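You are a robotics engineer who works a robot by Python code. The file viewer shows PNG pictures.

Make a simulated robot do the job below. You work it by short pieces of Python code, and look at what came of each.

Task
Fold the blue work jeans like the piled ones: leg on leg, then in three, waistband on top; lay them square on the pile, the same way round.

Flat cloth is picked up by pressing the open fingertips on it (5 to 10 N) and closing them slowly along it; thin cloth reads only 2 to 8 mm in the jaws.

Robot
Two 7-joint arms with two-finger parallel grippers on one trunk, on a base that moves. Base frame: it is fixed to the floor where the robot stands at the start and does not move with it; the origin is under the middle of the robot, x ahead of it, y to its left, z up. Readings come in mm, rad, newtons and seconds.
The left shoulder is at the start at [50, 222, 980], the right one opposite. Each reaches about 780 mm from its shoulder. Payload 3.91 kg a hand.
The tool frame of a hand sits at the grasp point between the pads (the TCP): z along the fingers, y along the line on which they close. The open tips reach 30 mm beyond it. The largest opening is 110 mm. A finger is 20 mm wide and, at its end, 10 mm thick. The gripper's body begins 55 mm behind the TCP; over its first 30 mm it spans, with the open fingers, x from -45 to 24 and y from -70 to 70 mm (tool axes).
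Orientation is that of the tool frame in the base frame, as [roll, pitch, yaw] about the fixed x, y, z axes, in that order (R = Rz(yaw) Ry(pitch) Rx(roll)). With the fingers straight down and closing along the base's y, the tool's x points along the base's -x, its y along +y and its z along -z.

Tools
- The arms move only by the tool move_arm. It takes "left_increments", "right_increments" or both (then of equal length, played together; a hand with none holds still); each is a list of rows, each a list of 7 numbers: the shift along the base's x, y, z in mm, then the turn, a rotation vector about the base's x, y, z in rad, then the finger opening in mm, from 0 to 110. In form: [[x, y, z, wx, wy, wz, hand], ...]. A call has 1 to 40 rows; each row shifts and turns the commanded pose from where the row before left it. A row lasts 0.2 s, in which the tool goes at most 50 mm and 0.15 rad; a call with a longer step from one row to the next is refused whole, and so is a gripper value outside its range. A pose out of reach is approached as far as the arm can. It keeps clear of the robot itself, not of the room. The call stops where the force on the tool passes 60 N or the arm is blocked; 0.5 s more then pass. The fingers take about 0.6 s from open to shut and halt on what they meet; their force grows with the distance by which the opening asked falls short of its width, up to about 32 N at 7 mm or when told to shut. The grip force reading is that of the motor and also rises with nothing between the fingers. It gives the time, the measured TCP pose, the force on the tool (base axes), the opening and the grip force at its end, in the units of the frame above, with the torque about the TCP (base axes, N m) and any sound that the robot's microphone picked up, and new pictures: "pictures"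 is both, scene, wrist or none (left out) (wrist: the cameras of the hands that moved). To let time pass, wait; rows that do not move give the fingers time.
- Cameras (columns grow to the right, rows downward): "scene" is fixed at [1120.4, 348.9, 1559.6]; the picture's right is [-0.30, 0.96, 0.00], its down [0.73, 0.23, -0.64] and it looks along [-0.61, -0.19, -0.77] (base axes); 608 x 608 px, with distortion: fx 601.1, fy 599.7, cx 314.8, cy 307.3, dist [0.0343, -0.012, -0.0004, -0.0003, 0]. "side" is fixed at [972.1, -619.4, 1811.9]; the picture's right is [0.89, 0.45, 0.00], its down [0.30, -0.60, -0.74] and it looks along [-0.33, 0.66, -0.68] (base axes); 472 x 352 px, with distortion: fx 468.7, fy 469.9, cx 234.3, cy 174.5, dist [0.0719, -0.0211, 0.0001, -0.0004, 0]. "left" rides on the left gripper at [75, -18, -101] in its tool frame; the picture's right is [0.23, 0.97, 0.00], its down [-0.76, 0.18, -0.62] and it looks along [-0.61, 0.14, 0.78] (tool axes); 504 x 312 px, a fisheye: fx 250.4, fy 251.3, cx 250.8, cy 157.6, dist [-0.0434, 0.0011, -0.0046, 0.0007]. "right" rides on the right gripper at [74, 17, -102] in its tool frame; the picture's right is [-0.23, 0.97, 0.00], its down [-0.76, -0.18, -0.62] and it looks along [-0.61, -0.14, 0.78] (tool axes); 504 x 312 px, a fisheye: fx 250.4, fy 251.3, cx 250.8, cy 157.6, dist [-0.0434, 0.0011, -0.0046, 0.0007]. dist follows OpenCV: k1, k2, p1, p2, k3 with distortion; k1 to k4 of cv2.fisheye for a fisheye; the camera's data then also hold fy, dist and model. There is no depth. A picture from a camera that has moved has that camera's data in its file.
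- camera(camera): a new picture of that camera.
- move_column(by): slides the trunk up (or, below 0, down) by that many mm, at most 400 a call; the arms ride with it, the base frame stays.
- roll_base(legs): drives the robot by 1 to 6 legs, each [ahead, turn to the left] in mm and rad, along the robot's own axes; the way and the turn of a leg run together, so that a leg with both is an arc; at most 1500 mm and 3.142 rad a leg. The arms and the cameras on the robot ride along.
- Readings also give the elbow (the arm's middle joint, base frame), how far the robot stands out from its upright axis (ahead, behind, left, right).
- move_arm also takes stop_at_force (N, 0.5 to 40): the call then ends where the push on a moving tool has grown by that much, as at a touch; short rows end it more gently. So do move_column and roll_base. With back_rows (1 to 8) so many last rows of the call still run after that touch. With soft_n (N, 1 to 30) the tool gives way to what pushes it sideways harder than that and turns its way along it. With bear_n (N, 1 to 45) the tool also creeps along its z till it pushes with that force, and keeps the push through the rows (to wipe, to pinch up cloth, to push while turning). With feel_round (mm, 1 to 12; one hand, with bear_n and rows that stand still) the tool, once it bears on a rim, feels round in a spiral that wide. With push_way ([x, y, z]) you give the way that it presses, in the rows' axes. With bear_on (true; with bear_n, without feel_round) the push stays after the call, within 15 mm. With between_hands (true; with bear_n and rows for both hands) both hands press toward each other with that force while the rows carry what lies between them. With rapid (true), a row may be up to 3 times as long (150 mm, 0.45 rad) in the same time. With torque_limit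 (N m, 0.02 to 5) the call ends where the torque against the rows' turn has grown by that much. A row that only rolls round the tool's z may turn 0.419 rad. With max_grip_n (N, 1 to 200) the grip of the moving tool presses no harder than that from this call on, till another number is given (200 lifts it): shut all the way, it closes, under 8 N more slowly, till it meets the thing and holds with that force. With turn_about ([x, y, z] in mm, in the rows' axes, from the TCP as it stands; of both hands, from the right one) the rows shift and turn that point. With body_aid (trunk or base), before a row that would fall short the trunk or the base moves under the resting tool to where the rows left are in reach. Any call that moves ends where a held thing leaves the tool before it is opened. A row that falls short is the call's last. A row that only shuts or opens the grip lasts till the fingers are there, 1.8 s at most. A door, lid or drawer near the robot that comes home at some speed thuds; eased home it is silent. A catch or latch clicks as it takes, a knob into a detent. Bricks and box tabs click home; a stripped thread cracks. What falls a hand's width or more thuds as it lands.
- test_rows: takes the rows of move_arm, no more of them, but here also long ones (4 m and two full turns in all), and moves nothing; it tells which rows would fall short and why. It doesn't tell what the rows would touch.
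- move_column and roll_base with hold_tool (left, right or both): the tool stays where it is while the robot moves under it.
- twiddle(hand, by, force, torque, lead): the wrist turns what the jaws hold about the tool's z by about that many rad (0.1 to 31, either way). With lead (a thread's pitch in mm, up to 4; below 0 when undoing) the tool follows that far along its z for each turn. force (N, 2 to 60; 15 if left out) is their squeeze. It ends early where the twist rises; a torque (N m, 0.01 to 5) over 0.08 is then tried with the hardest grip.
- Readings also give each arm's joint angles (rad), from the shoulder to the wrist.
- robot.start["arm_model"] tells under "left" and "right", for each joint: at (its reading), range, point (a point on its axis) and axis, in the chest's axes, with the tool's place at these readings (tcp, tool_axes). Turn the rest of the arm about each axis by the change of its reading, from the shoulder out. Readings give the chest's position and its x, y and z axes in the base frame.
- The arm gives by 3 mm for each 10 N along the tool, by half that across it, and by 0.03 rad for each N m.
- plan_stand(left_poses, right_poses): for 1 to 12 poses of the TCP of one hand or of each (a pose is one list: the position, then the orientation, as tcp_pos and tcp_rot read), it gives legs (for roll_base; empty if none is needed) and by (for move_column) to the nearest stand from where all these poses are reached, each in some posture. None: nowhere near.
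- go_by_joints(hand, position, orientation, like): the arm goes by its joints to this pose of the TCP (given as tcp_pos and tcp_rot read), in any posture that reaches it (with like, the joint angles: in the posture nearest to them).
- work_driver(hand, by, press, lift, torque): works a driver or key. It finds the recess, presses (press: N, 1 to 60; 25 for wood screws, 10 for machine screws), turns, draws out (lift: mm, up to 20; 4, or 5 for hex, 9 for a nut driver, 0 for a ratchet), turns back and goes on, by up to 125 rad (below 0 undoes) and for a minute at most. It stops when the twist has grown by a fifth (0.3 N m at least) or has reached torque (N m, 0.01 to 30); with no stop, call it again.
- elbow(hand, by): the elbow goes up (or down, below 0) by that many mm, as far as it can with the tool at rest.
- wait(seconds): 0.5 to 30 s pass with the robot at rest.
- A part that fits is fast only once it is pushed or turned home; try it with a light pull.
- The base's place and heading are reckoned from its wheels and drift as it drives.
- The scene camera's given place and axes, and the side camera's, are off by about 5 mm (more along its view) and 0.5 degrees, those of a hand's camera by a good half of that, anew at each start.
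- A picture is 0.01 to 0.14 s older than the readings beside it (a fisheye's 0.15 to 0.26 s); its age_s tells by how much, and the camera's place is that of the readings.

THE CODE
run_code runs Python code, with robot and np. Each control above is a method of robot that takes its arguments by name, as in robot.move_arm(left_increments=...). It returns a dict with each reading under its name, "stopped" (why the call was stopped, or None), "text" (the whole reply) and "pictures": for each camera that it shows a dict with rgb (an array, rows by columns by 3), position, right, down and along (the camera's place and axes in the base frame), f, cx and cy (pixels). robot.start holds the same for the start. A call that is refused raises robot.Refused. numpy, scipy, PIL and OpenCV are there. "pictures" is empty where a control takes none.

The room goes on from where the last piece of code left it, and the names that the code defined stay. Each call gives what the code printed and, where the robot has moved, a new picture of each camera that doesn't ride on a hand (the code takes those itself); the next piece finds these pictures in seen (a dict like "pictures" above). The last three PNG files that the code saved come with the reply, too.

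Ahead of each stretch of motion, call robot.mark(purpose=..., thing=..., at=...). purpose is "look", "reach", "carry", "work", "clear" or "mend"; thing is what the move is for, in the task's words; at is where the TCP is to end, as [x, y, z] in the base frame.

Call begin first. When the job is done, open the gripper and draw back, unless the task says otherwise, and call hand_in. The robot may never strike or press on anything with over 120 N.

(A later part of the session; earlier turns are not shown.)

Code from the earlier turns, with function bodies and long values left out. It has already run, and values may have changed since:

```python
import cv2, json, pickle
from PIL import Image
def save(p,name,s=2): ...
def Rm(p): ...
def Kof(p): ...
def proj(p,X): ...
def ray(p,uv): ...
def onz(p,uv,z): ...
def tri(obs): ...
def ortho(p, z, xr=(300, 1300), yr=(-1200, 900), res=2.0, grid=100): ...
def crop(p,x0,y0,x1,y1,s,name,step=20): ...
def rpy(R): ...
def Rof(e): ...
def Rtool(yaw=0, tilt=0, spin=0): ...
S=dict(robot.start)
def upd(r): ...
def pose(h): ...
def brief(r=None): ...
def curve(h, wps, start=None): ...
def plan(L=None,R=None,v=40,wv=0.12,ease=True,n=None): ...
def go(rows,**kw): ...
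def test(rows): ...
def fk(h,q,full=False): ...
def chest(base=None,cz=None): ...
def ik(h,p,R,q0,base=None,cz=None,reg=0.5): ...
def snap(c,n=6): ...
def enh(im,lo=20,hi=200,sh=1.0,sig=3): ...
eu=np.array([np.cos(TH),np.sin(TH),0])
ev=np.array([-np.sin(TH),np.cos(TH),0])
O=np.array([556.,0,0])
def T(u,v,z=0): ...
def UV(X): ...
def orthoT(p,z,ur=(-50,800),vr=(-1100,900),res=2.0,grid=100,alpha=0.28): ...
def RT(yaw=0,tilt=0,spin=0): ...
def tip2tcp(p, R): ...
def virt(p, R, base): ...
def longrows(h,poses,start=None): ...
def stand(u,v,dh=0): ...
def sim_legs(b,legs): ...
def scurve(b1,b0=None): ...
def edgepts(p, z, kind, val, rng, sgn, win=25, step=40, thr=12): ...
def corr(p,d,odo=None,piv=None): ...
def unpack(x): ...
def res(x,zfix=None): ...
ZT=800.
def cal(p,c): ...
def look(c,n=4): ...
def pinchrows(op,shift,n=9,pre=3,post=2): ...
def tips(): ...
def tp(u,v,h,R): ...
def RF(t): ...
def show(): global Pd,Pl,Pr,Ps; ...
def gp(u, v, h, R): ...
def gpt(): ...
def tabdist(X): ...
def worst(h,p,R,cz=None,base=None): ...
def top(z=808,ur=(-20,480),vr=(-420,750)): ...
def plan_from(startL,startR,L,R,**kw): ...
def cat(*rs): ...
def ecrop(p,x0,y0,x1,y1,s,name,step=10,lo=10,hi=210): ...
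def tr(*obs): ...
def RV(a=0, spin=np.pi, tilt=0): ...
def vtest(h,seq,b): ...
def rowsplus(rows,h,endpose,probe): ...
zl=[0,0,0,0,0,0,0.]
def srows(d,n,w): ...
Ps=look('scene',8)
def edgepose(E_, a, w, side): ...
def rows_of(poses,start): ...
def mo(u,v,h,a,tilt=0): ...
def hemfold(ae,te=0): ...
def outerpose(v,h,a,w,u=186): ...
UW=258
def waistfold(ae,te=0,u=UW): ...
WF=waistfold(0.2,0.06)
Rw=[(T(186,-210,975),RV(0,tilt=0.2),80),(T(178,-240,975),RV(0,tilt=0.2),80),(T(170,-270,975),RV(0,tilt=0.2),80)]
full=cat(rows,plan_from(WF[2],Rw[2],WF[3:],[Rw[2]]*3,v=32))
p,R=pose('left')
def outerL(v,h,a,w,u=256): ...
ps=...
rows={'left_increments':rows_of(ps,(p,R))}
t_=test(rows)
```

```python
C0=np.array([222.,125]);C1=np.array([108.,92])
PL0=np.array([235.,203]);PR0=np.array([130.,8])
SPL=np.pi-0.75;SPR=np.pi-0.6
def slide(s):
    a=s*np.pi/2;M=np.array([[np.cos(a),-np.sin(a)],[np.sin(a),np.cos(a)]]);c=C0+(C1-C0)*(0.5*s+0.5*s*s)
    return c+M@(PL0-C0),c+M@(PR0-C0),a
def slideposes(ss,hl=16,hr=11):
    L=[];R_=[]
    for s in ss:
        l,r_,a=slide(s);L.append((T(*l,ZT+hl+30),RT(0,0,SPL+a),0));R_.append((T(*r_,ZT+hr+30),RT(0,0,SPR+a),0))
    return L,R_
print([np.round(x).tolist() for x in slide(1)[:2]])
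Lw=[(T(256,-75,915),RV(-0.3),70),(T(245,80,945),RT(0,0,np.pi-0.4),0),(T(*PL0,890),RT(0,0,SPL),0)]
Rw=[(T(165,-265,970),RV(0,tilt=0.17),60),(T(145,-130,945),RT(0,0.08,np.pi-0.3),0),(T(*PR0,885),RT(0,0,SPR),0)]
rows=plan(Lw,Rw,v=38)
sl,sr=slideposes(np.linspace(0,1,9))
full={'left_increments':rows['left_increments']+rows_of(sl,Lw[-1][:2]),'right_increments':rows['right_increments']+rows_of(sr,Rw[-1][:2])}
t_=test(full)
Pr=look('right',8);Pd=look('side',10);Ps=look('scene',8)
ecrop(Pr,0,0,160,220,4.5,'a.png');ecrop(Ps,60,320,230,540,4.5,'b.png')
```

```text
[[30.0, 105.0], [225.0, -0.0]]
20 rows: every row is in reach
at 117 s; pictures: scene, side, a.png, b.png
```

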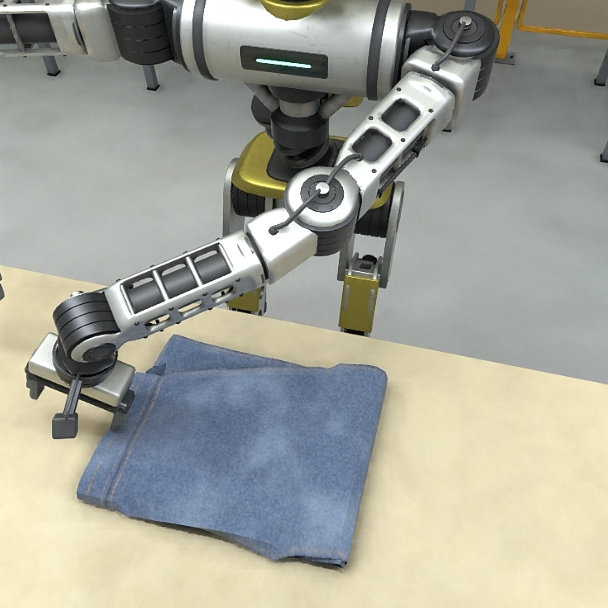

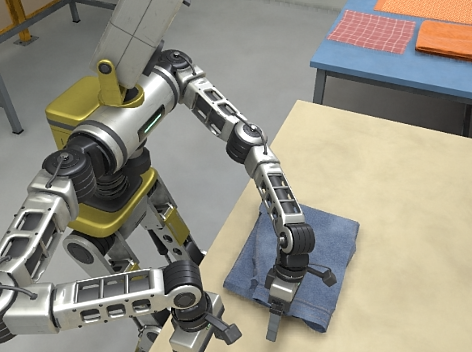

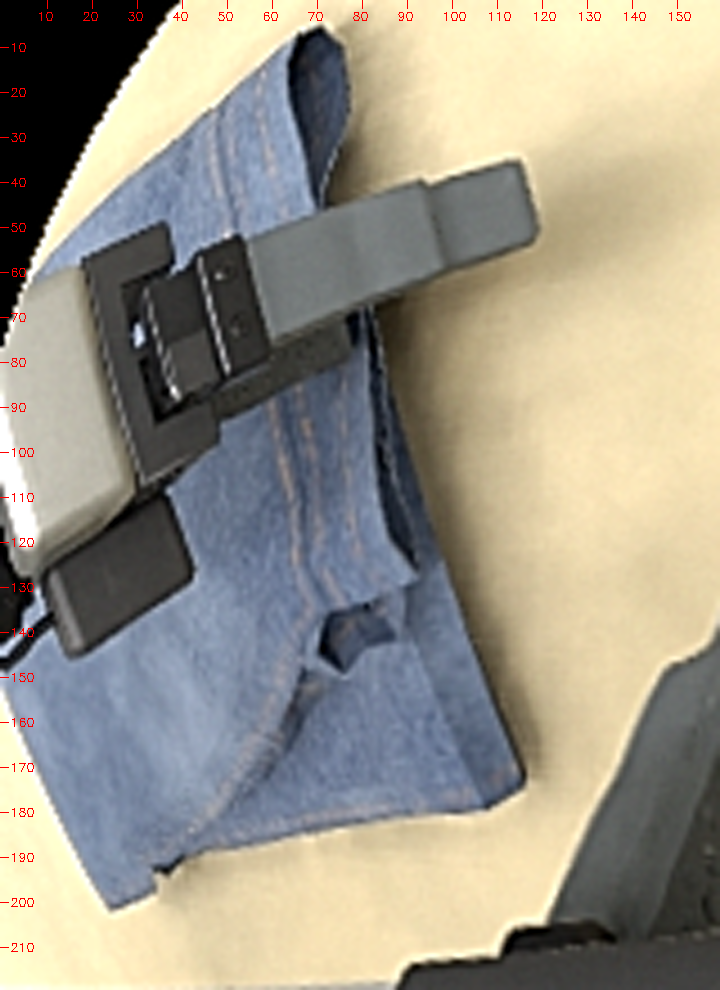

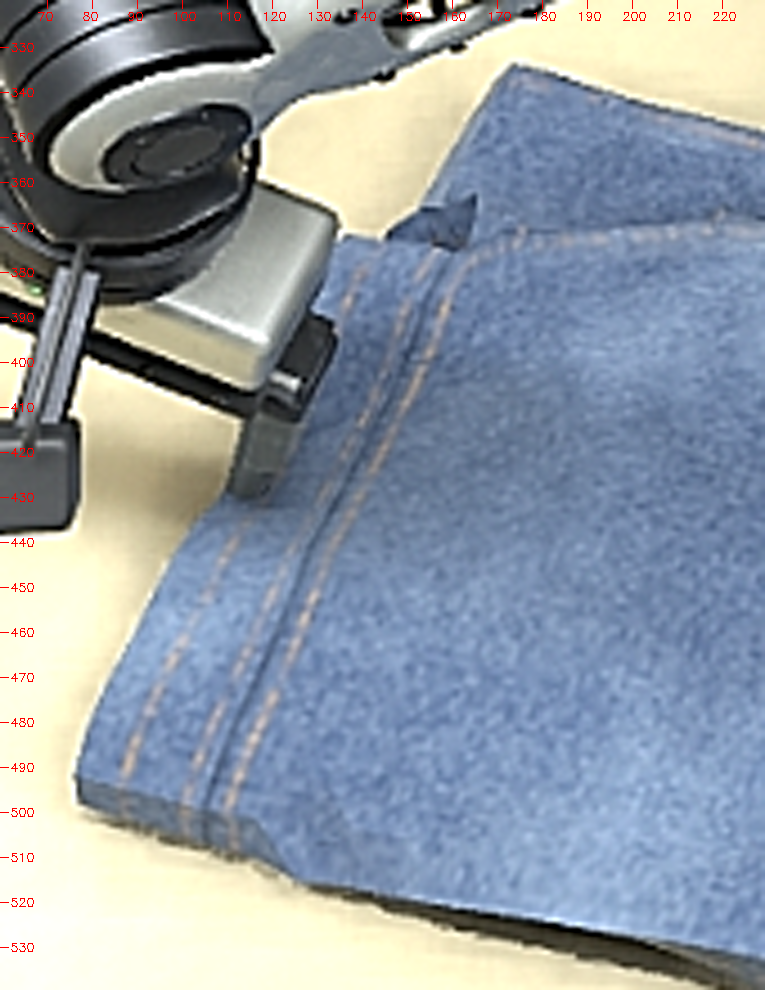

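```python
PR0=np.array([126.,12])
Lw=[(T(256,-75,915),RV(-0.3),70),(T(245,80,945),RT(0,0,np.pi-0.4),0),(T(*PL0,895),RT(0,0,SPL),0),(T(*PL0,853),RT(0,0,SPL),0)]
Rw=[(T(165,-265,970),RV(0,tilt=0.17),60),(T(140,-130,945),RT(0,0.08,np.pi-0.3),0),(T(*PR0,890),RT(0,0,SPR),0),(T(*PR0,846),RT(0,0,SPR),0)]
rows=plan(Lw,Rw,v=34);t_=test(rows)
if 'every row' in t_['text']:
    robot.mark(purpose='reach',thing='folded jeans, near both folded ends',at=[float(x) for x in T(*PL0,846)])
    go(rows)
    r=go({'left_increments':[zl]*6,'right_increments':[zl]*6},bear_n=14);tips();show();top(820,(0,450),(-200,450))
```

```text
13 rows: every row is in reach
t 120.2 stopped None base [296.2, 78.0, 0.069] chest [301.1, 77.9, 1160.9]
  left [779.2, 215.5, 852.7] [3.142, -0.002, -0.698] F [0.6, 0.9, 1.2] w 0.0 g 23.3 elb [596.0, 433.0, 1093.0]
  right [680.9, 18.5, 846.2] [3.14, -0.003, -0.546] F [-0.6, -1.1, 0.4] w 0.0 g 25.1 elb [627.0, -261.0, 1079.0]
t 121.5 stopped None base [296.2, 78.0, 0.069] chest [299.7, 77.7, 1161.0]
  left [779.1, 215.5, 844.7] [-3.138, -0.005, -0.696] F [-0.2, 2.9, 13.0] w 0.0 g 23.5 elb [595.0, 431.0, 1089.0]
  right [681.2, 18.8, 839.2] [-3.14, -0.009, -0.544] F [-1.3, -2.4, 13.3] w 0.0 g 25.1 elb [626.0, -260.0, 1076.0]
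left tip [234.3 203.4 814.7] tcp [234.1 203.4 844.7]
right tip [126.3  12.1 809.2] tcp [126.   12.2 839.2]
at 122 s; pictures: scene, side, w.png, d.png, o.png
```

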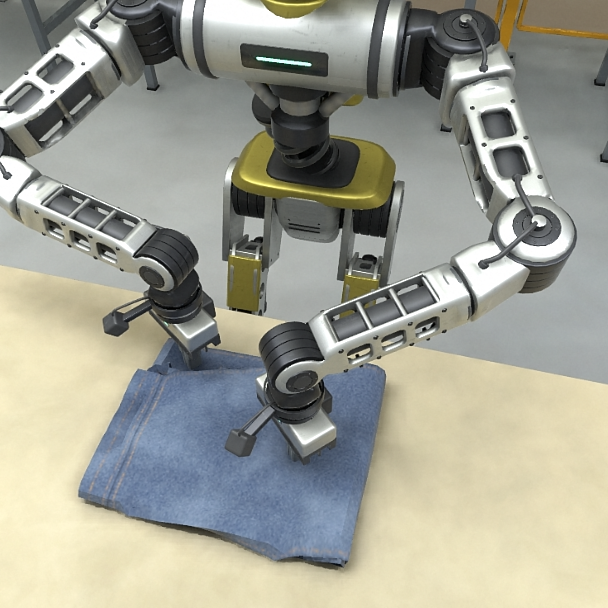

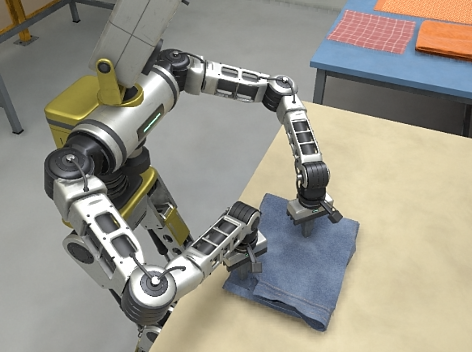

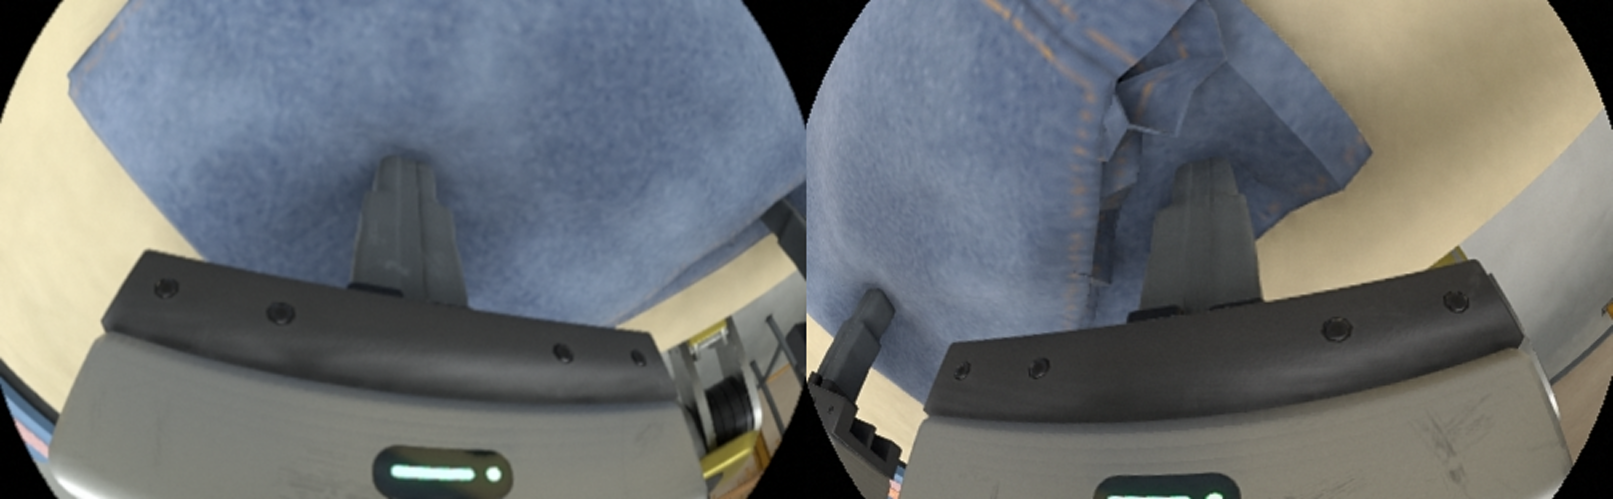

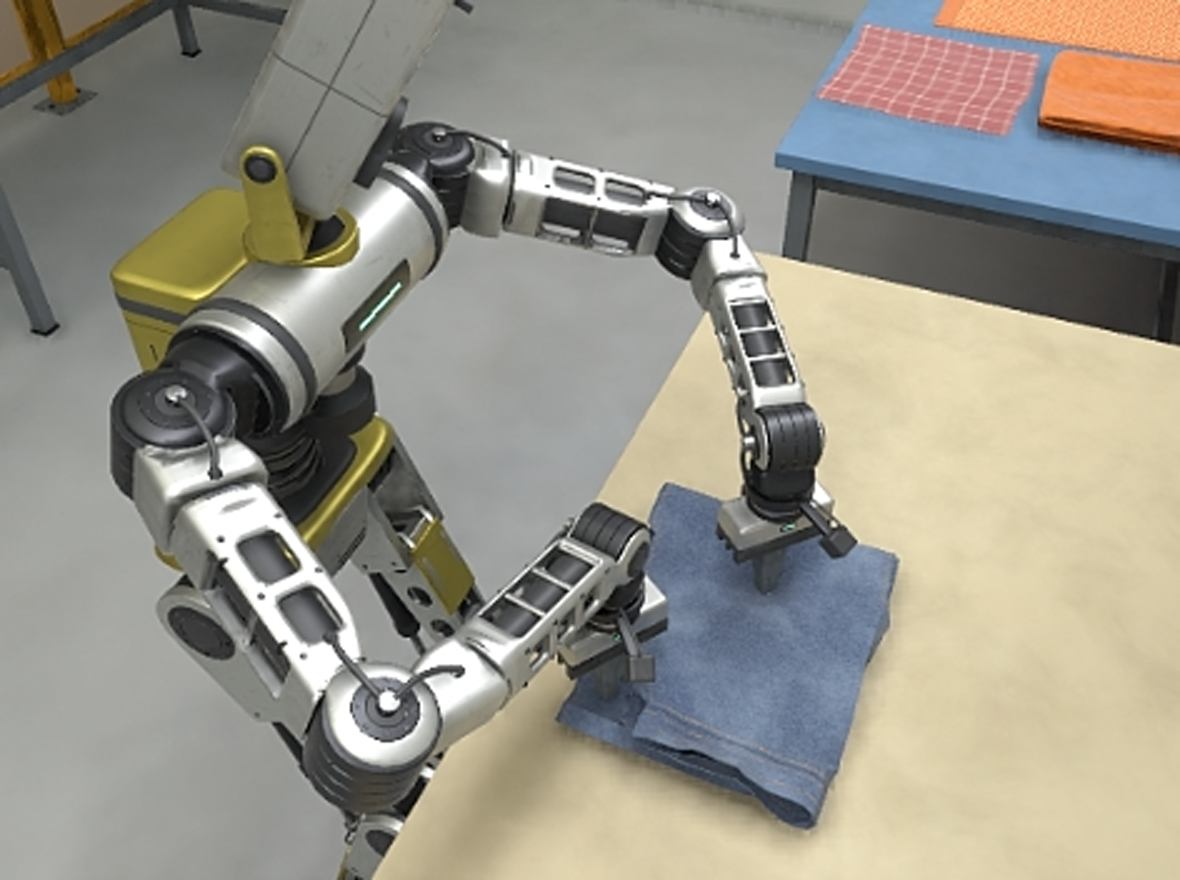

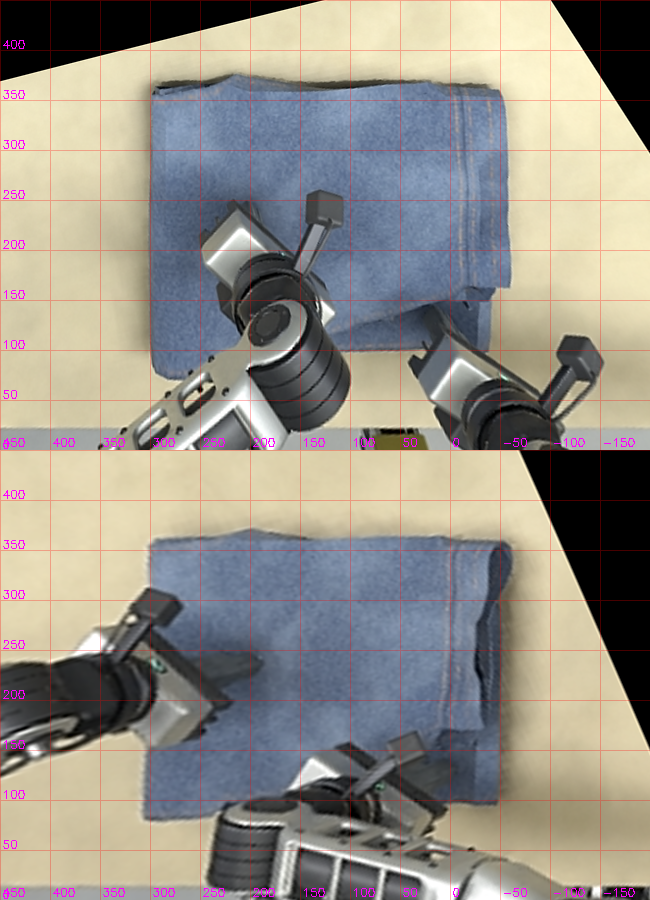

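```python
def sliderows(s0,s1,n):
    L,R_=slideposes(np.linspace(s0,s1,n+1))
    return {'left_increments':rows_of(L[1:],L[0][:2]),'right_increments':rows_of(R_[1:],R_[0][:2])}
def packetview(p,s,z=818,res=0.9):
    # picture in the frame that moves with the packet
    a=s*np.pi/2;M=np.array([[np.cos(a),-np.sin(a)],[np.sin(a),np.cos(a)]]);c=C0+(C1-C0)*(0.5*s+0.5*s*s)
    us=np.arange(430,20,-res);vs=np.arange(370,-130,-res);V,U=np.meshgrid(vs,us)
    Q=(np.stack([U.ravel(),V.ravel()],1)-C0)@M.T+c
    uv=proj(p,O+Q[:,:1]*eu+Q[:,1:]*ev+[0,0,z]).astype(np.float32)
    im=np.ascontiguousarray(cv2.remap(p['rgb'],uv[:,0].reshape(U.shape),uv[:,1].reshape(U.shape),cv2.INTER_CUBIC))
    pts=np.array([[(370-v)/res,(430-u)/res] for u,v in[(78,300),(363,300),(363,-57),(165,-57),(165,-40),(95,-40)]]).astype(np.int32)
    cv2.polylines(im,[pts],True,(255,0,0),1);return im
ref=np.hstack([packetview(Ps,0),packetview(Pd,0)])
robot.mark(purpose='work',thing='turn the folded jeans the way round of the pile',at=[float(x) for x in T(*slide(1)[0],845)])
r=go(sliderows(0,0.2,5),bear_n=14);tips();show()
Image.fromarray(np.vstack([ref,np.hstack([packetview(Ps,0.2),packetview(Pd,0.2)])])).save('d.png')
```

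```text
t 123.0 stopped None base [296.2, 78.0, 0.069] chest [299.9, 77.9, 1160.9]
  left [743.1, 209.2, 844.3] [-3.138, -0.017, -0.389] F [4.5, 1.3, 13.0] w 0.0 g 23.5 elb [585.0, 447.0, 1083.0]
  right [707.4, -6.4, 839.2] [-3.136, -0.002, -0.229] F [-4.3, 2.3, 13.6] w 0.0 g 25.1 elb [621.0, -276.0, 1086.0]
left tip [198.4 198.9 814.3] tcp [197.9 199.1 844.3]
right tip [151.  -14.2 809.2] tcp [150.9 -14.4 839.2]
at 124 s; pictures: scene, side, w.png, d.png
```

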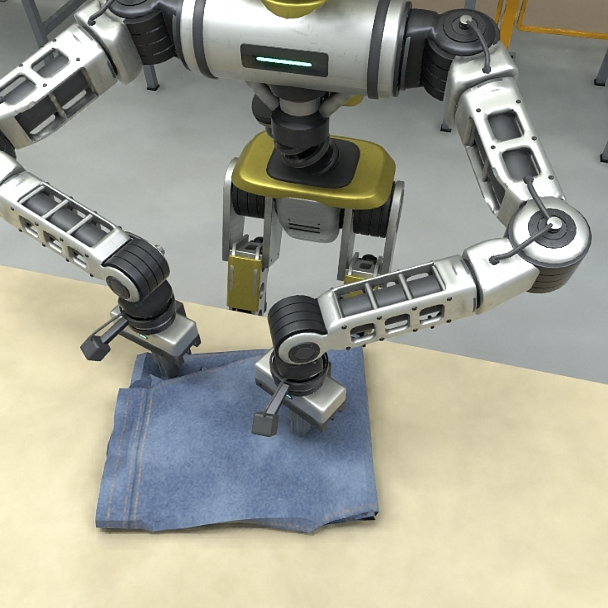

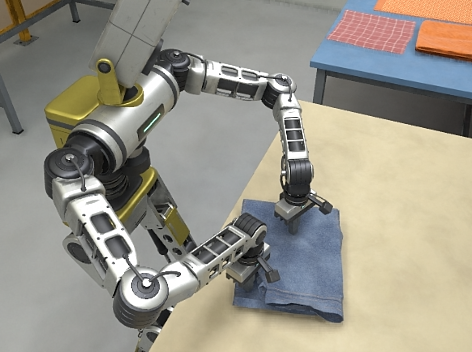

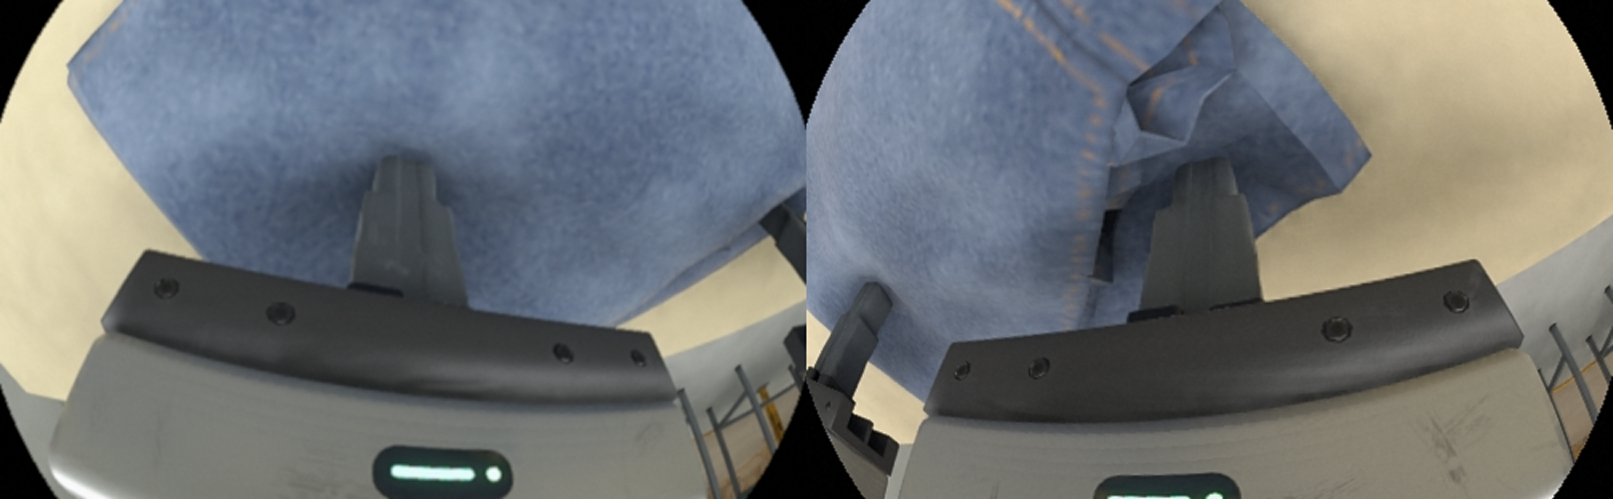

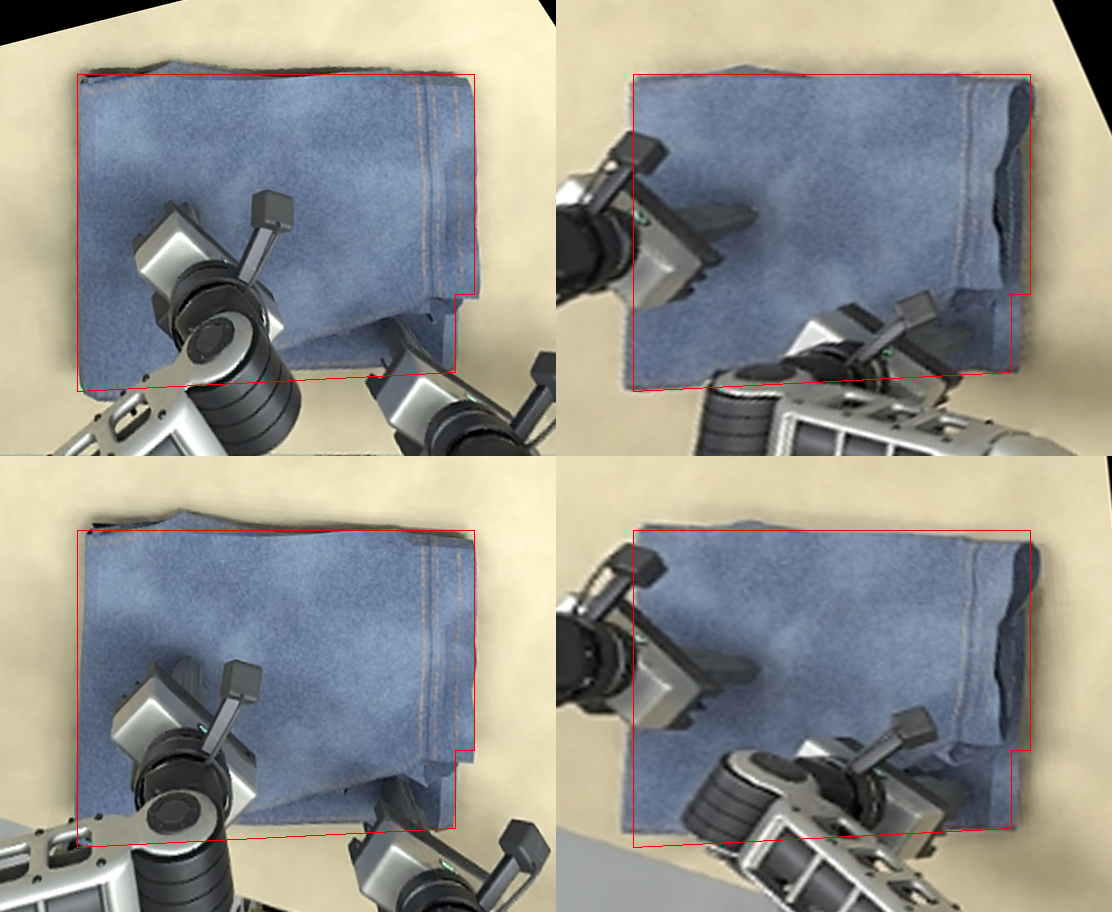

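```python
r=go(sliderows(0.2,0.68,10),bear_n=14);tips();show()
Image.fromarray(np.vstack([ref,np.hstack([packetview(Ps,0.68),packetview(Pd,0.68)])])).save('d.png')
```

```text
t 126.1 stopped None base [296.2, 78.0, 0.069] chest [299.9, 78.0, 1160.9]
  left [643.8, 160.3, 844.0] [3.131, -0.012, 0.367] F [4.4, 2.9, 14.4] w 0.0 g 23.3 elb [577.0, 442.0, 1052.0]
  right [766.3, -21.3, 839.4] [-3.14, -0.01, 0.524] F [-2.8, -2.0, 12.0] w 0.0 g 24.8 elb [629.0, -267.0, 1097.0]
left tip [ 96.6 155.3 814. ] tcp [ 96.1 155.5 844. ]
right tip [209.1 -32.2 809.4] tcp [208.9 -32.3 839.4]
at 126 s; pictures: scene, side, w.png, d.png
```

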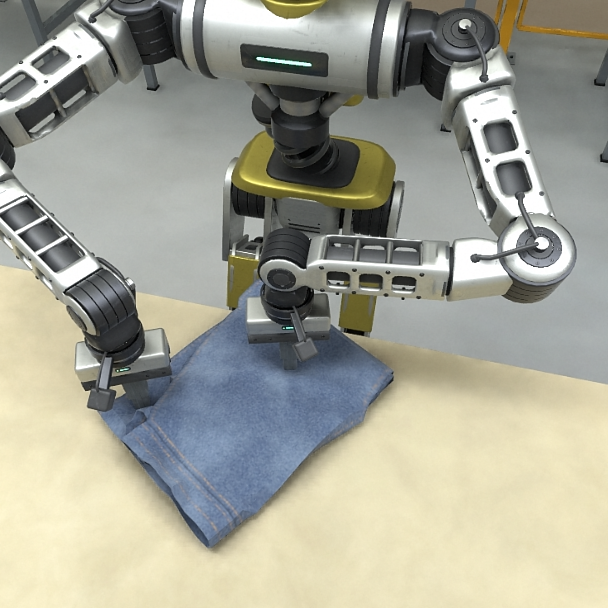

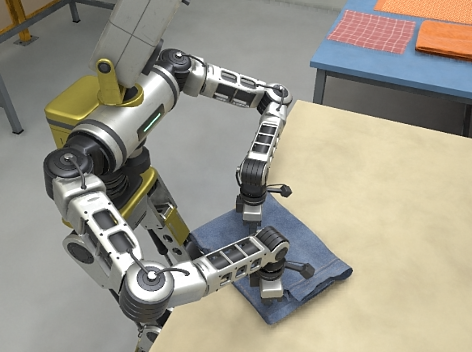

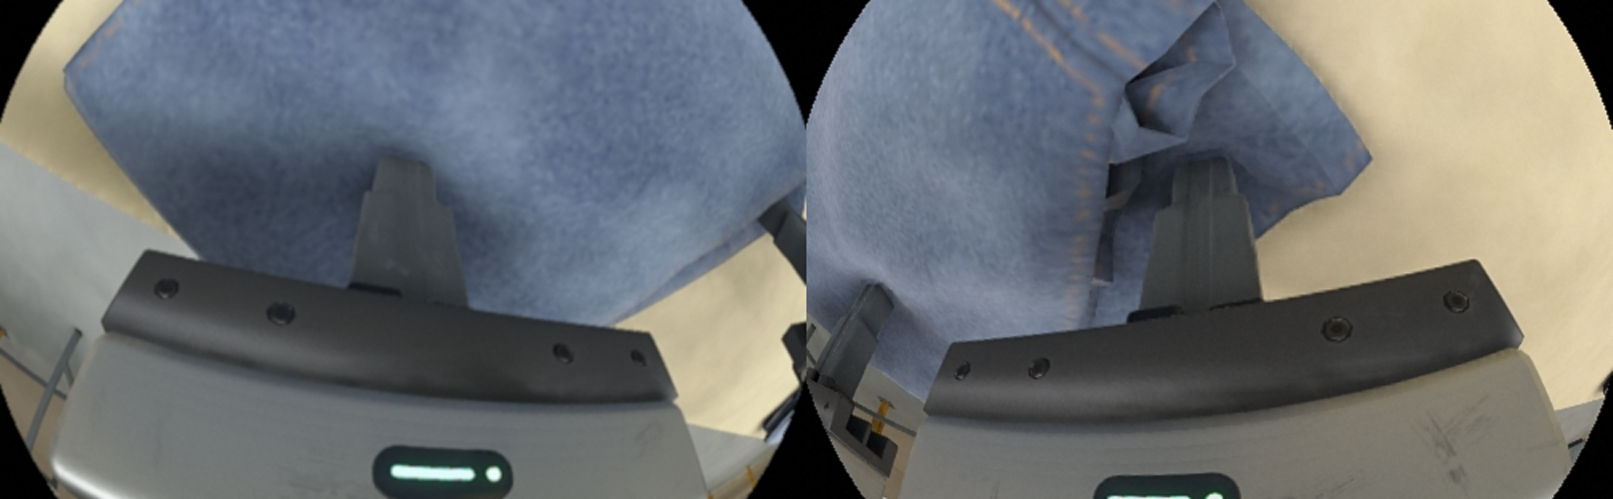

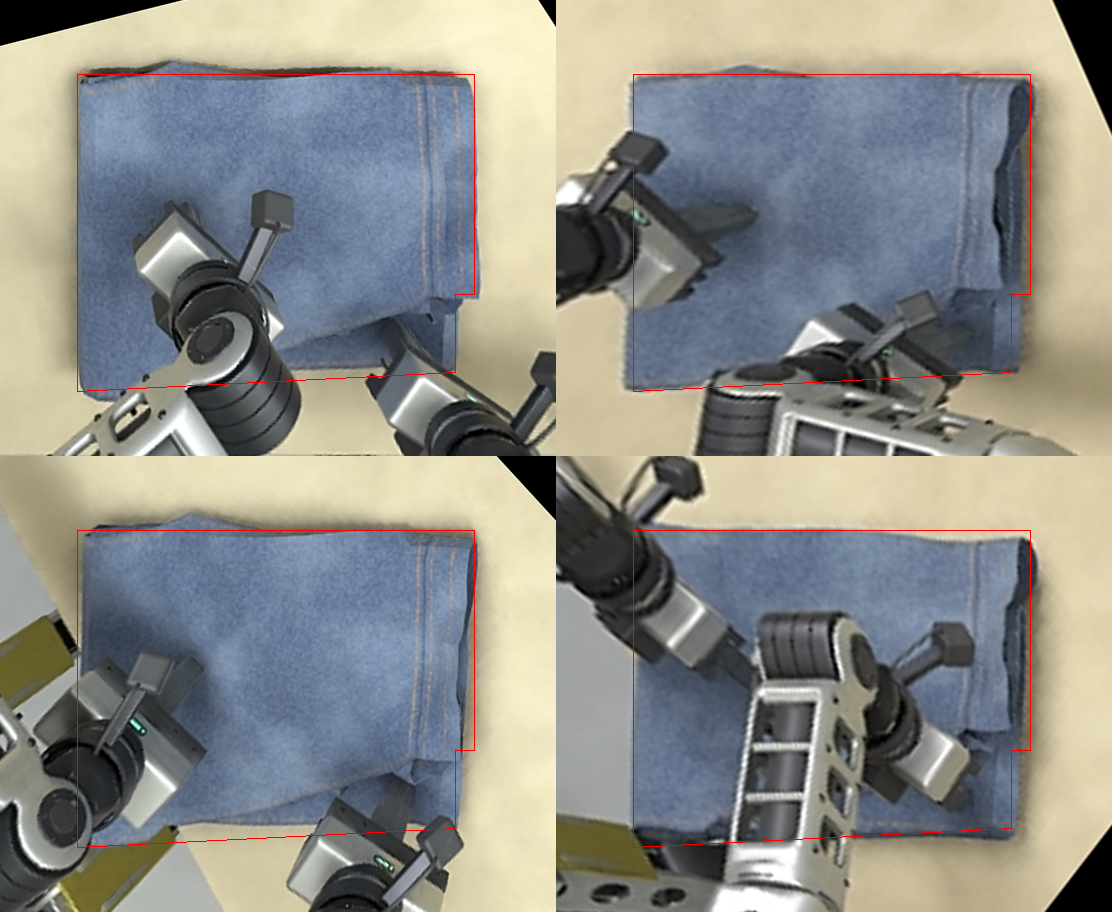

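```python
r=go(sliderows(0.68,1.005,7),bear_n=14);tips();show();top(818,(-150,400),(-200,400))
```

```text
t 128.1 stopped None base [296.2, 78.0, 0.069] chest [300.1, 78.0, 1160.9]
  left [580.4, 105.7, 844.2] [3.131, -0.007, 0.878] F [4.2, 3.6, 15.1] w 0.0 g 23.4 elb [579.0, 394.0, 1013.0]
  right [777.4, 7.5, 839.3] [3.135, -0.005, 1.035] F [-0.6, -2.9, 14.4] w 0.0 g 24.7 elb [641.0, -238.0, 1099.0]
left tip [ 30.3 104.2 814.2] tcp [ 29.9 104.3 844.2]
right tip [221.7  -4.2 809.3] tcp [221.5  -4.2 839.3]
at 130 s; pictures: scene, side, w.png, d.png, o.png
```

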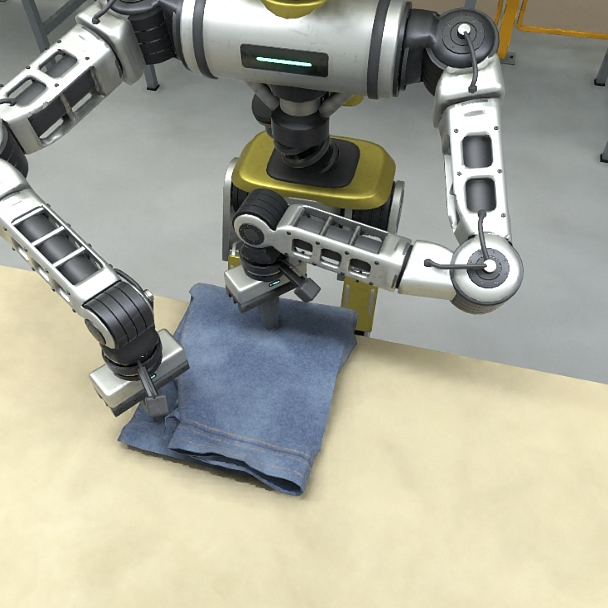

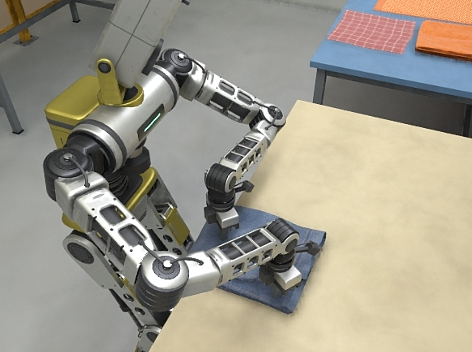

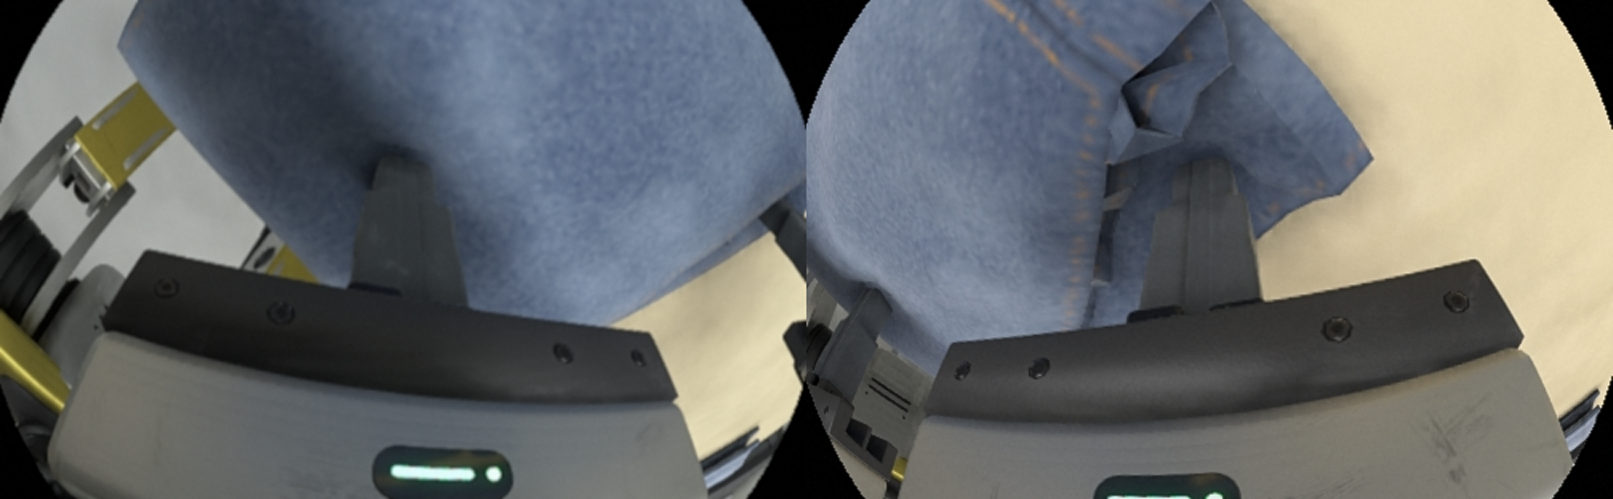

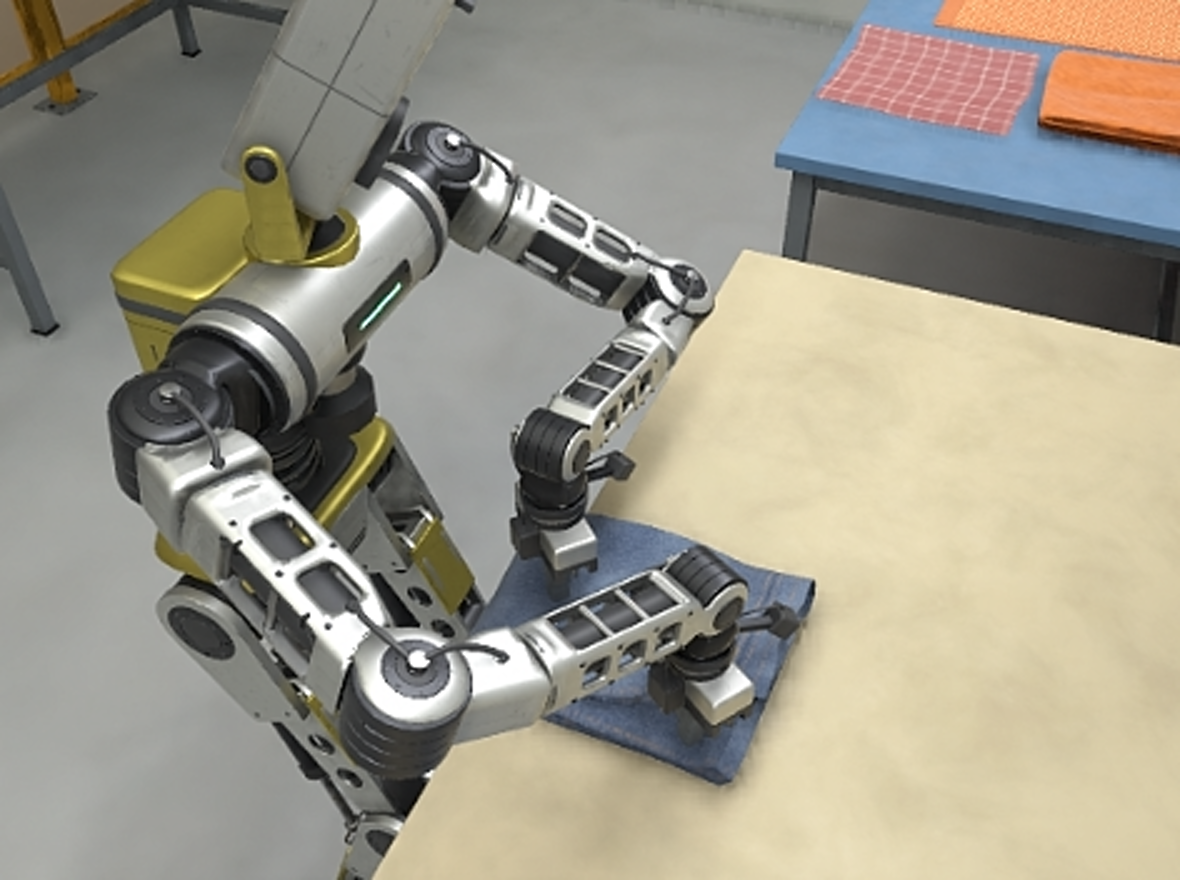

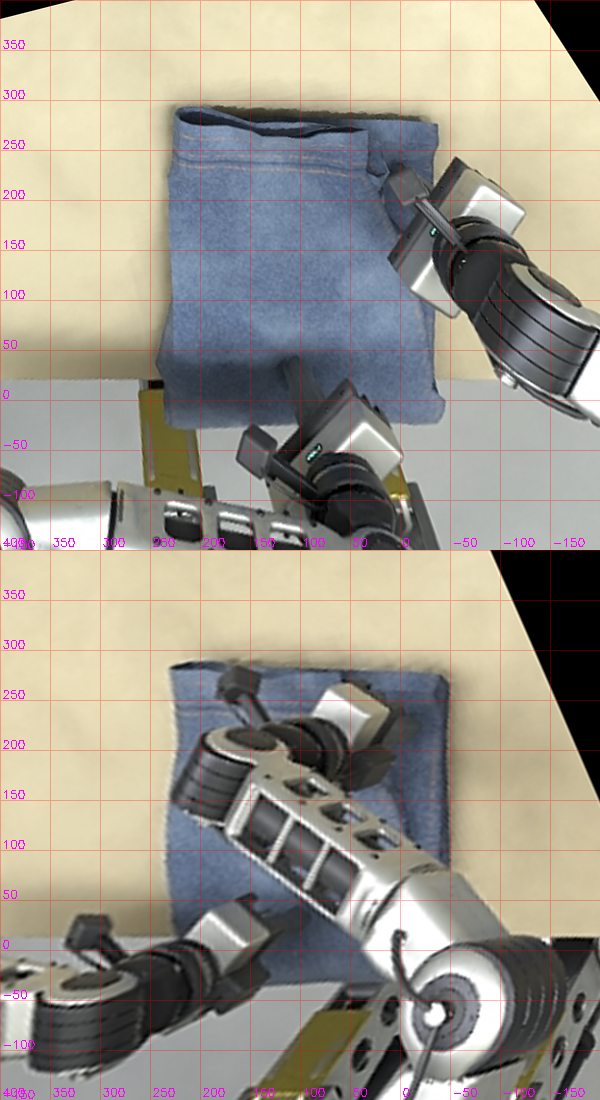

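```python
def RC(h,dn=0.,yaw=0.):
    # fingers toward +u, dn>0: pointing down; jaws close in the u-z plane; camera on the outer side
    s=1 if h=='left' else -1
    return RT(yaw,np.pi/2-dn,np.pi+s*np.pi/2)
print(RC('left').round(2),RC('right').round(2))
b0=np.array(S['robot x, y, heading'])
liftL=[(T(32,108,880),RT(0,0,SPL+1.6),10),(T(70,200,945),RT(0,0.1,np.pi+1.45),60)]
liftR=[(T(220,-6,880),RT(0,0,SPR+1.5),10),(T(130,-50,945),RT(0,0.1,np.pi-0.9),60)]
rows=plan(liftL,liftR,wv=0.135)
for back in (200,240):
    b=sim_legs(b0,[[-back,0]])
    out={}
    for h,v,lw in(('left',170,liftL),('right',20,liftR)):
        seq=[(T(-130,v+(20 if h=='left' else -20),890),RC(h,0.8)),(T(-115,v,808),RC(h)),(T(-33,v,808),RC(h)),(T(0,v,950),RC(h,0.3)),(T(80,v,1150),RC(h,0.9))]
        out[h+'_increments']=rows[h+'_increments']+longrows(h,[virt(p,R,b) for p,R in seq],lw[-1][:2])
    print(back,len(rows['left_increments']),robot.test_rows(**out)['text'][:700])
```

```text
[[-0.05  0.    1.  ]
 [ 1.   -0.    0.05]
 [ 0.    1.   -0.  ]] [[ 0.05 -0.    1.  ]
 [-1.    0.    0.05]
 [-0.   -1.   -0.  ]]
200 16 left hand would fall short: row 17, 18, 19, 20, 21 (row 17: joint 4, 5, 7 at its end (1 is at the shoulder); short by 13.0 mm and 0.157 rad; another posture of the arm reaches the last pose; with body_aid the robot looks for a place from which the rows are in reach)
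right hand would fall short: row 17, 18, 19, 20, 21 (row 17: joint 5, 7 at its end (1 is at the shoulder); short by 19.0 mm and 0.192 rad; another posture of the arm reaches the last pose; with body_aid the robot looks for a place from which the rows are in reach)
240 16 left hand would fall short: row 17, 18, 19, 20, 21 (row 17: joint 5, 7 at its end (1 is at the shoulder); short by 10.0 mm and 0.105 rad; another posture of the arm reaches the last pose; with body_aid the robot looks for a place from which the rows are in reach)
right hand would fall short: row 17, 18, 19, 20, 21 (row 17: joint 5, 7 at its end (1 is at the shoulder); short by 12.0 mm and 0.14 rad; another posture of the arm reaches the last pose; with body_aid the robot looks for a place from which the rows are in reach)
at 130 s; pictures: scene, side
```

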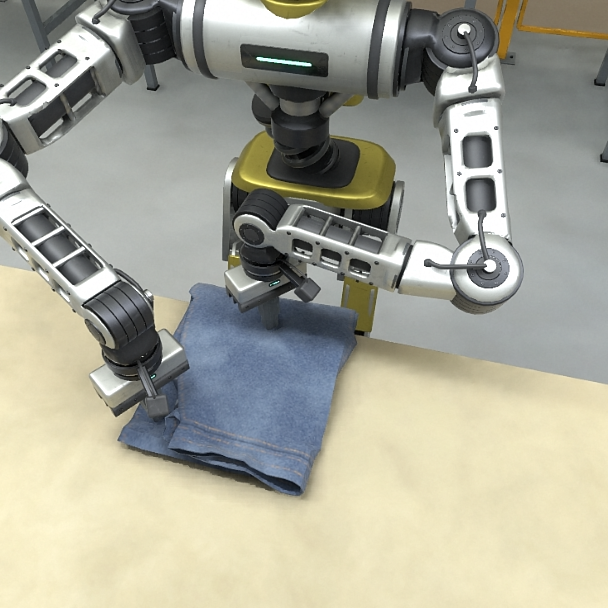

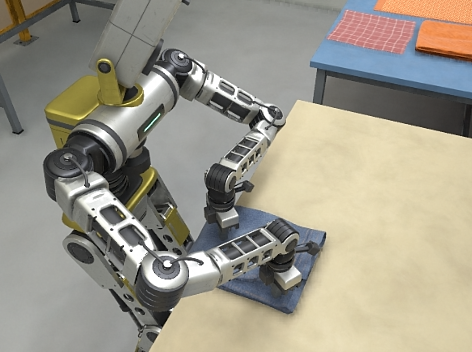

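```python
print(S['left_joint angles'],S['right_joint angles'])
bc=np.array([S['chest position'][0],S['chest position'][1],0.069])
b=sim_legs(bc,[[-220,0]]);bp=stand(-300,-845)
for h,v,dv in(('left',170,75),('right',20,-75)):
    for seed in ([0.0,0.5,-0.5,1.7,0.0,-0.8,0.0],[-0.2,0.2,-0.2,1.7,-0.5,-0.6,0.5]):
        q=np.array(seed);print(h)
        for bb,p,R in [(b,T(-130,v,890),RC(h,0.5)),(b,T(-115,v,808),RC(h)),(b,T(-33,v,808),RC(h)),(b,T(0,v,950),RC(h,0.3)),(b,T(80,v,1150),RC(h,0.9)),
                    (bp,T(350,-845+dv,1160),RC(h,0.95)),(bp,T(230,-845+dv,1030),RC(h,0.6)),(bp,T(85,-845+dv,865),RC(h,0.25))]:
            q,e1,e2=ik(h,p,R,q,base=bb);c,Rc=chest(bb);print('  ',np.round(q,2),round(e1,1),round(e2,2),np.round(UV(c+Rc@fk(h,q,True)[2][3])))
```

```text
[1.031, 0.318, -1.541, 2.053, -2.103, 1.677, 2.506] [1.351, 0.466, -1.695, 1.501, -1.763, 1.333, 0.103]
left
   [-0.04  0.38 -0.98  2.35 -0.71 -1.39 -0.62] 0.0 0.0 [-428.  406.  878.]
   [ 0.07  0.47 -1.26  1.79 -1.44 -1.24  0.23] 0.0 0.0 [-402.  430.  888.]
   [ 0.23  0.41 -1.19  1.63 -1.31 -1.11  0.25] 0.0 0.0 [-357.  413.  889.]
   [ 0.42  0.4  -0.97  2.12 -0.5  -1.33 -0.51] 0.0 0.0 [-301.  414.  910.]
   [ 1.3   0.16 -0.69  1.61  0.55 -1.98 -0.81] 0.0 0.0 [-137.  350. 1095.]
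   [ 1.49  0.03 -0.7   1.    0.54 -1.7  -1.01] 0.0 0.0 [  48. -626. 1153.]
   [ 0.9   0.34 -0.89  1.98  0.15 -1.66 -0.63] 0.0 0.0 [ -19. -538.  993.]
   [ 0.45  0.55 -1.47  2.1  -0.82 -1.49 -0.04] 0.0 0.0 [-134. -484.  924.]
left
   [-0.17  0.29 -0.87  2.35 -0.74 -1.29 -0.74] 0.0 0.0 [-462.  380.  873.]
   [-0.01  0.45 -1.17  1.79 -1.49 -1.16  0.22] 0.0 0.0 [-421.  423.  885.]
   [ 0.16  0.38 -1.09  1.63 -1.37 -1.04  0.23] 0.0 0.0 [-373.  405.  883.]
   [ 0.4   0.39 -0.94  2.12 -0.51 -1.31 -0.54] 0.0 0.0 [-307.  410.  905.]
   [ 1.3   0.16 -0.69  1.61  0.55 -1.98 -0.81] 0.0 0.0 [-137.  350. 1095.]
   [ 1.49  0.03 -0.7   1.    0.54 -1.7  -1.01] 0.0 0.0 [  48. -626. 1153.]
   [ 0.9   0.34 -0.89  1.98  0.15 -1.66 -0.63] 0.0 0.0 [ -19. -538.  993.]
   [ 0.45  0.55 -1.47  2.1  -0.82 -1.49 -0.04] 0.0 0.0 [-134. -484.  924.]
right
   [-0.05  0.34 -0.99  2.34 -0.76 -1.42 -0.62] 0.0 0.0 [-420. -218.  875.]
   [ 0.07  0.45 -1.28  1.77 -1.43 -1.28  0.21] 0.0 0.0 [-390. -245.  885.]
   [ 0.23  0.39 -1.2   1.63 -1.31 -1.15  0.24] 0.0 0.0 [-346. -229.  887.]
   [ 0.43  0.39 -0.98  2.12 -0.52 -1.37 -0.5 ] 0.0 0.0 [-289. -230.  909.]
   [ 1.32  0.19 -0.74  1.62  0.59 -1.98 -0.75] 0.0 0.0 [-128. -171. 1102.]
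   [ 1.51  0.05 -0.75  1.    0.59 -1.69 -0.99] 0.0 0.0 [   48. -1068.  1157.]
   [ 0.93  0.36 -0.93  1.98  0.18 -1.65 -0.59] 0.0 0.0 [  -15. -1158.  1001.]
   [ 0.49  0.55 -1.51  2.1  -0.8  -1.52 -0.02] 0.0 0.0 [ -126. -1207.   929.]
right
   [-0.19  0.24 -0.87  2.34 -0.8  -1.3  -0.74] 0.0 0.0 [-460. -191.  871.]
   [-0.04  0.41 -1.14  1.77 -1.51 -1.17  0.2 ] 0.0 0.0 [-418. -236.  881.]
   [ 0.13  0.35 -1.06  1.63 -1.39 -1.05  0.21] 0.0 0.0 [-370. -218.  879.]
   [ 0.37  0.35 -0.92  2.12 -0.55 -1.33 -0.56] 0.0 0.0 [-303. -219.  899.]
   [ 1.32  0.19 -0.74  1.62  0.59 -1.98 -0.75] 0.0 0.0 [-128. -171. 1102.]
   [ 1.51  0.05 -0.75  1.    0.59 -1.69 -0.99] 0.0 0.0 [   48. -1068.  1157.]
   [ 0.93  0.36 -0.93  1.98  0.18 -1.65 -0.59] 0.0 0.0 [  -15. -1158.  1001.]
   [ 0.49  0.55 -1.51  2.1  -0.8  -1.52 -0.02] 0.0 0.0 [ -126. -1207.   929.]
at 130 s; pictures: none, as the robot has not moved
```

```python
def fkw(h,q,base,cz=None):
    c,Rc=chest(base,cz);P_,R_=fk(h,q);return c+Rc@P_,Rc@R_
BACK=230
b=sim_legs(b0,[[-BACK,0]]);bq=sim_legs(bc,[[-BACK,0]])
liftL=[(T(33,110,880),RT(0,0,SPL+1.55),10),(T(150,270,935),RT(0,0.15,np.pi+0.6),50)]
liftR=[(T(221,-8,880),RT(0,0,SPR+1.5),10),(T(170,-100,935),RT(0,0.15,np.pi+0.2),50)]
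rows1=plan(liftL,liftR,wv=0.135)
def tryflip(h,lw,v,vm,um,zm,dnm,rollm,yawm):
    s=1 if h=='left' else -1
    Rmid=RT(s*yawm,np.pi/2-dnm,np.pi+s*rollm)
    seq=[(T(um,92+s*vm,zm),Rmid,80),(T(-120,v,812),RC(h),110)]
    sv=[virt(p,R,b)+(w,) for p,R,w in seq]
    r2=plan_from(lw[-1] if h=='left' else None,lw[-1] if h=='right' else None,sv if h=='left' else None,sv if h=='right' else None,wv=0.135)
    k=h+'_increments'
    tail=longrows(h,[virt(T(-33,v,808),RC(h),b),virt(T(60,v,1120),RC(h,0.7),b)],sv[-1][:2])
    allr=rows1[k]+r2[k]+tail
    if len(allr)>40: return 'long'
    return len(r2[k]),robot.test_rows(**{k:allr})['text'][:110]
import itertools
for h,lw,v in(('left',liftL,170),('right',liftR,20)):
    for vm,dnm,rollm,yawm in [(220,0,0.6,0),(220,-0.2,0.6,0),(220,0.2,0.6,-0.3),(220,0,0.6,-0.4),(160,0,0.6,-0.5),(160,0.2,0.8,-0.5),(280,0,0.5,-0.2),(120,0.1,0.8,-0.6)]:
        print(h,vm,dnm,rollm,yawm,tryflip(h,lw,v,vm,-70,900,dnm,rollm,yawm))
```

```text
left 220 0 0.6 0 (19, 'left hand would fall short: row 16, 17, 18, 19, 20, 21, 22, 23, 24, 25, 26, 27, 28, 29, 30 (row 16: joint 5 at')
left 220 -0.2 0.6 0 (21, 'left hand would fall short: row 16, 17, 18, 19, 20, 21, 22, 23, 24, 25, 26, 27, 28, 29, 30, 31, 32 (row 16: jo')
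left 220 0.2 0.6 -0.3 (19, 'every row is in reach')
left 220 0 0.6 -0.4 (20, 'every row is in reach')
left 160 0 0.6 -0.5 (21, 'every row is in reach')
left 160 0.2 0.8 -0.5 (18, "left hand would fall short: row 24, 25, 26, 27, 28, 29 (row 24: the arm would meet the robot's body; short by ")
left 280 0 0.5 -0.2 (20, 'every row is in reach')
left 120 0.1 0.8 -0.6 (19, 'every row is in reach')
right 220 0 0.6 0 (21, 'right hand would fall short: row 17, 18, 19, 20, 21, 22, 24, 25, 26, 27, 28, 29, 30, 31, 32 (row 17: joint 5 a')
right 220 -0.2 0.6 0 (22, 'right hand would fall short: row 33 (row 33: the arm would meet the other arm; short by 276.0 mm and 0.593 rad')
right 220 0.2 0.6 -0.3 (19, 'right hand would fall short: row 30 (row 30: the arm would meet the other arm; short by 276.0 mm and 0.593 rad')
right 220 0 0.6 -0.4 (20, 'right hand would fall short: row 31 (row 31: the arm would meet the other arm; short by 276.0 mm and 0.593 rad')
right 160 0 0.6 -0.5 (20, 'right hand would fall short: row 31 (row 31: the arm would meet the other arm; short by 278.0 mm and 0.611 rad')
right 160 0.2 0.8 -0.5 (19, "right hand would fall short: row 25, 26, 27, 28, 29, 30 (row 25: the arm would meet the robot's body; short by")
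right 280 0 0.5 -0.2 (21, 'right hand would fall short: row 32 (row 32: the arm would meet the other arm; short by 278.0 mm and 0.611 rad')
right 120 0.1 0.8 -0.6 (19, 'right hand would fall short: row 30 (row 30: the arm would meet the other arm; short by 278.0 mm and 0.611 rad')
at 130 s; pictures: scene, side
```

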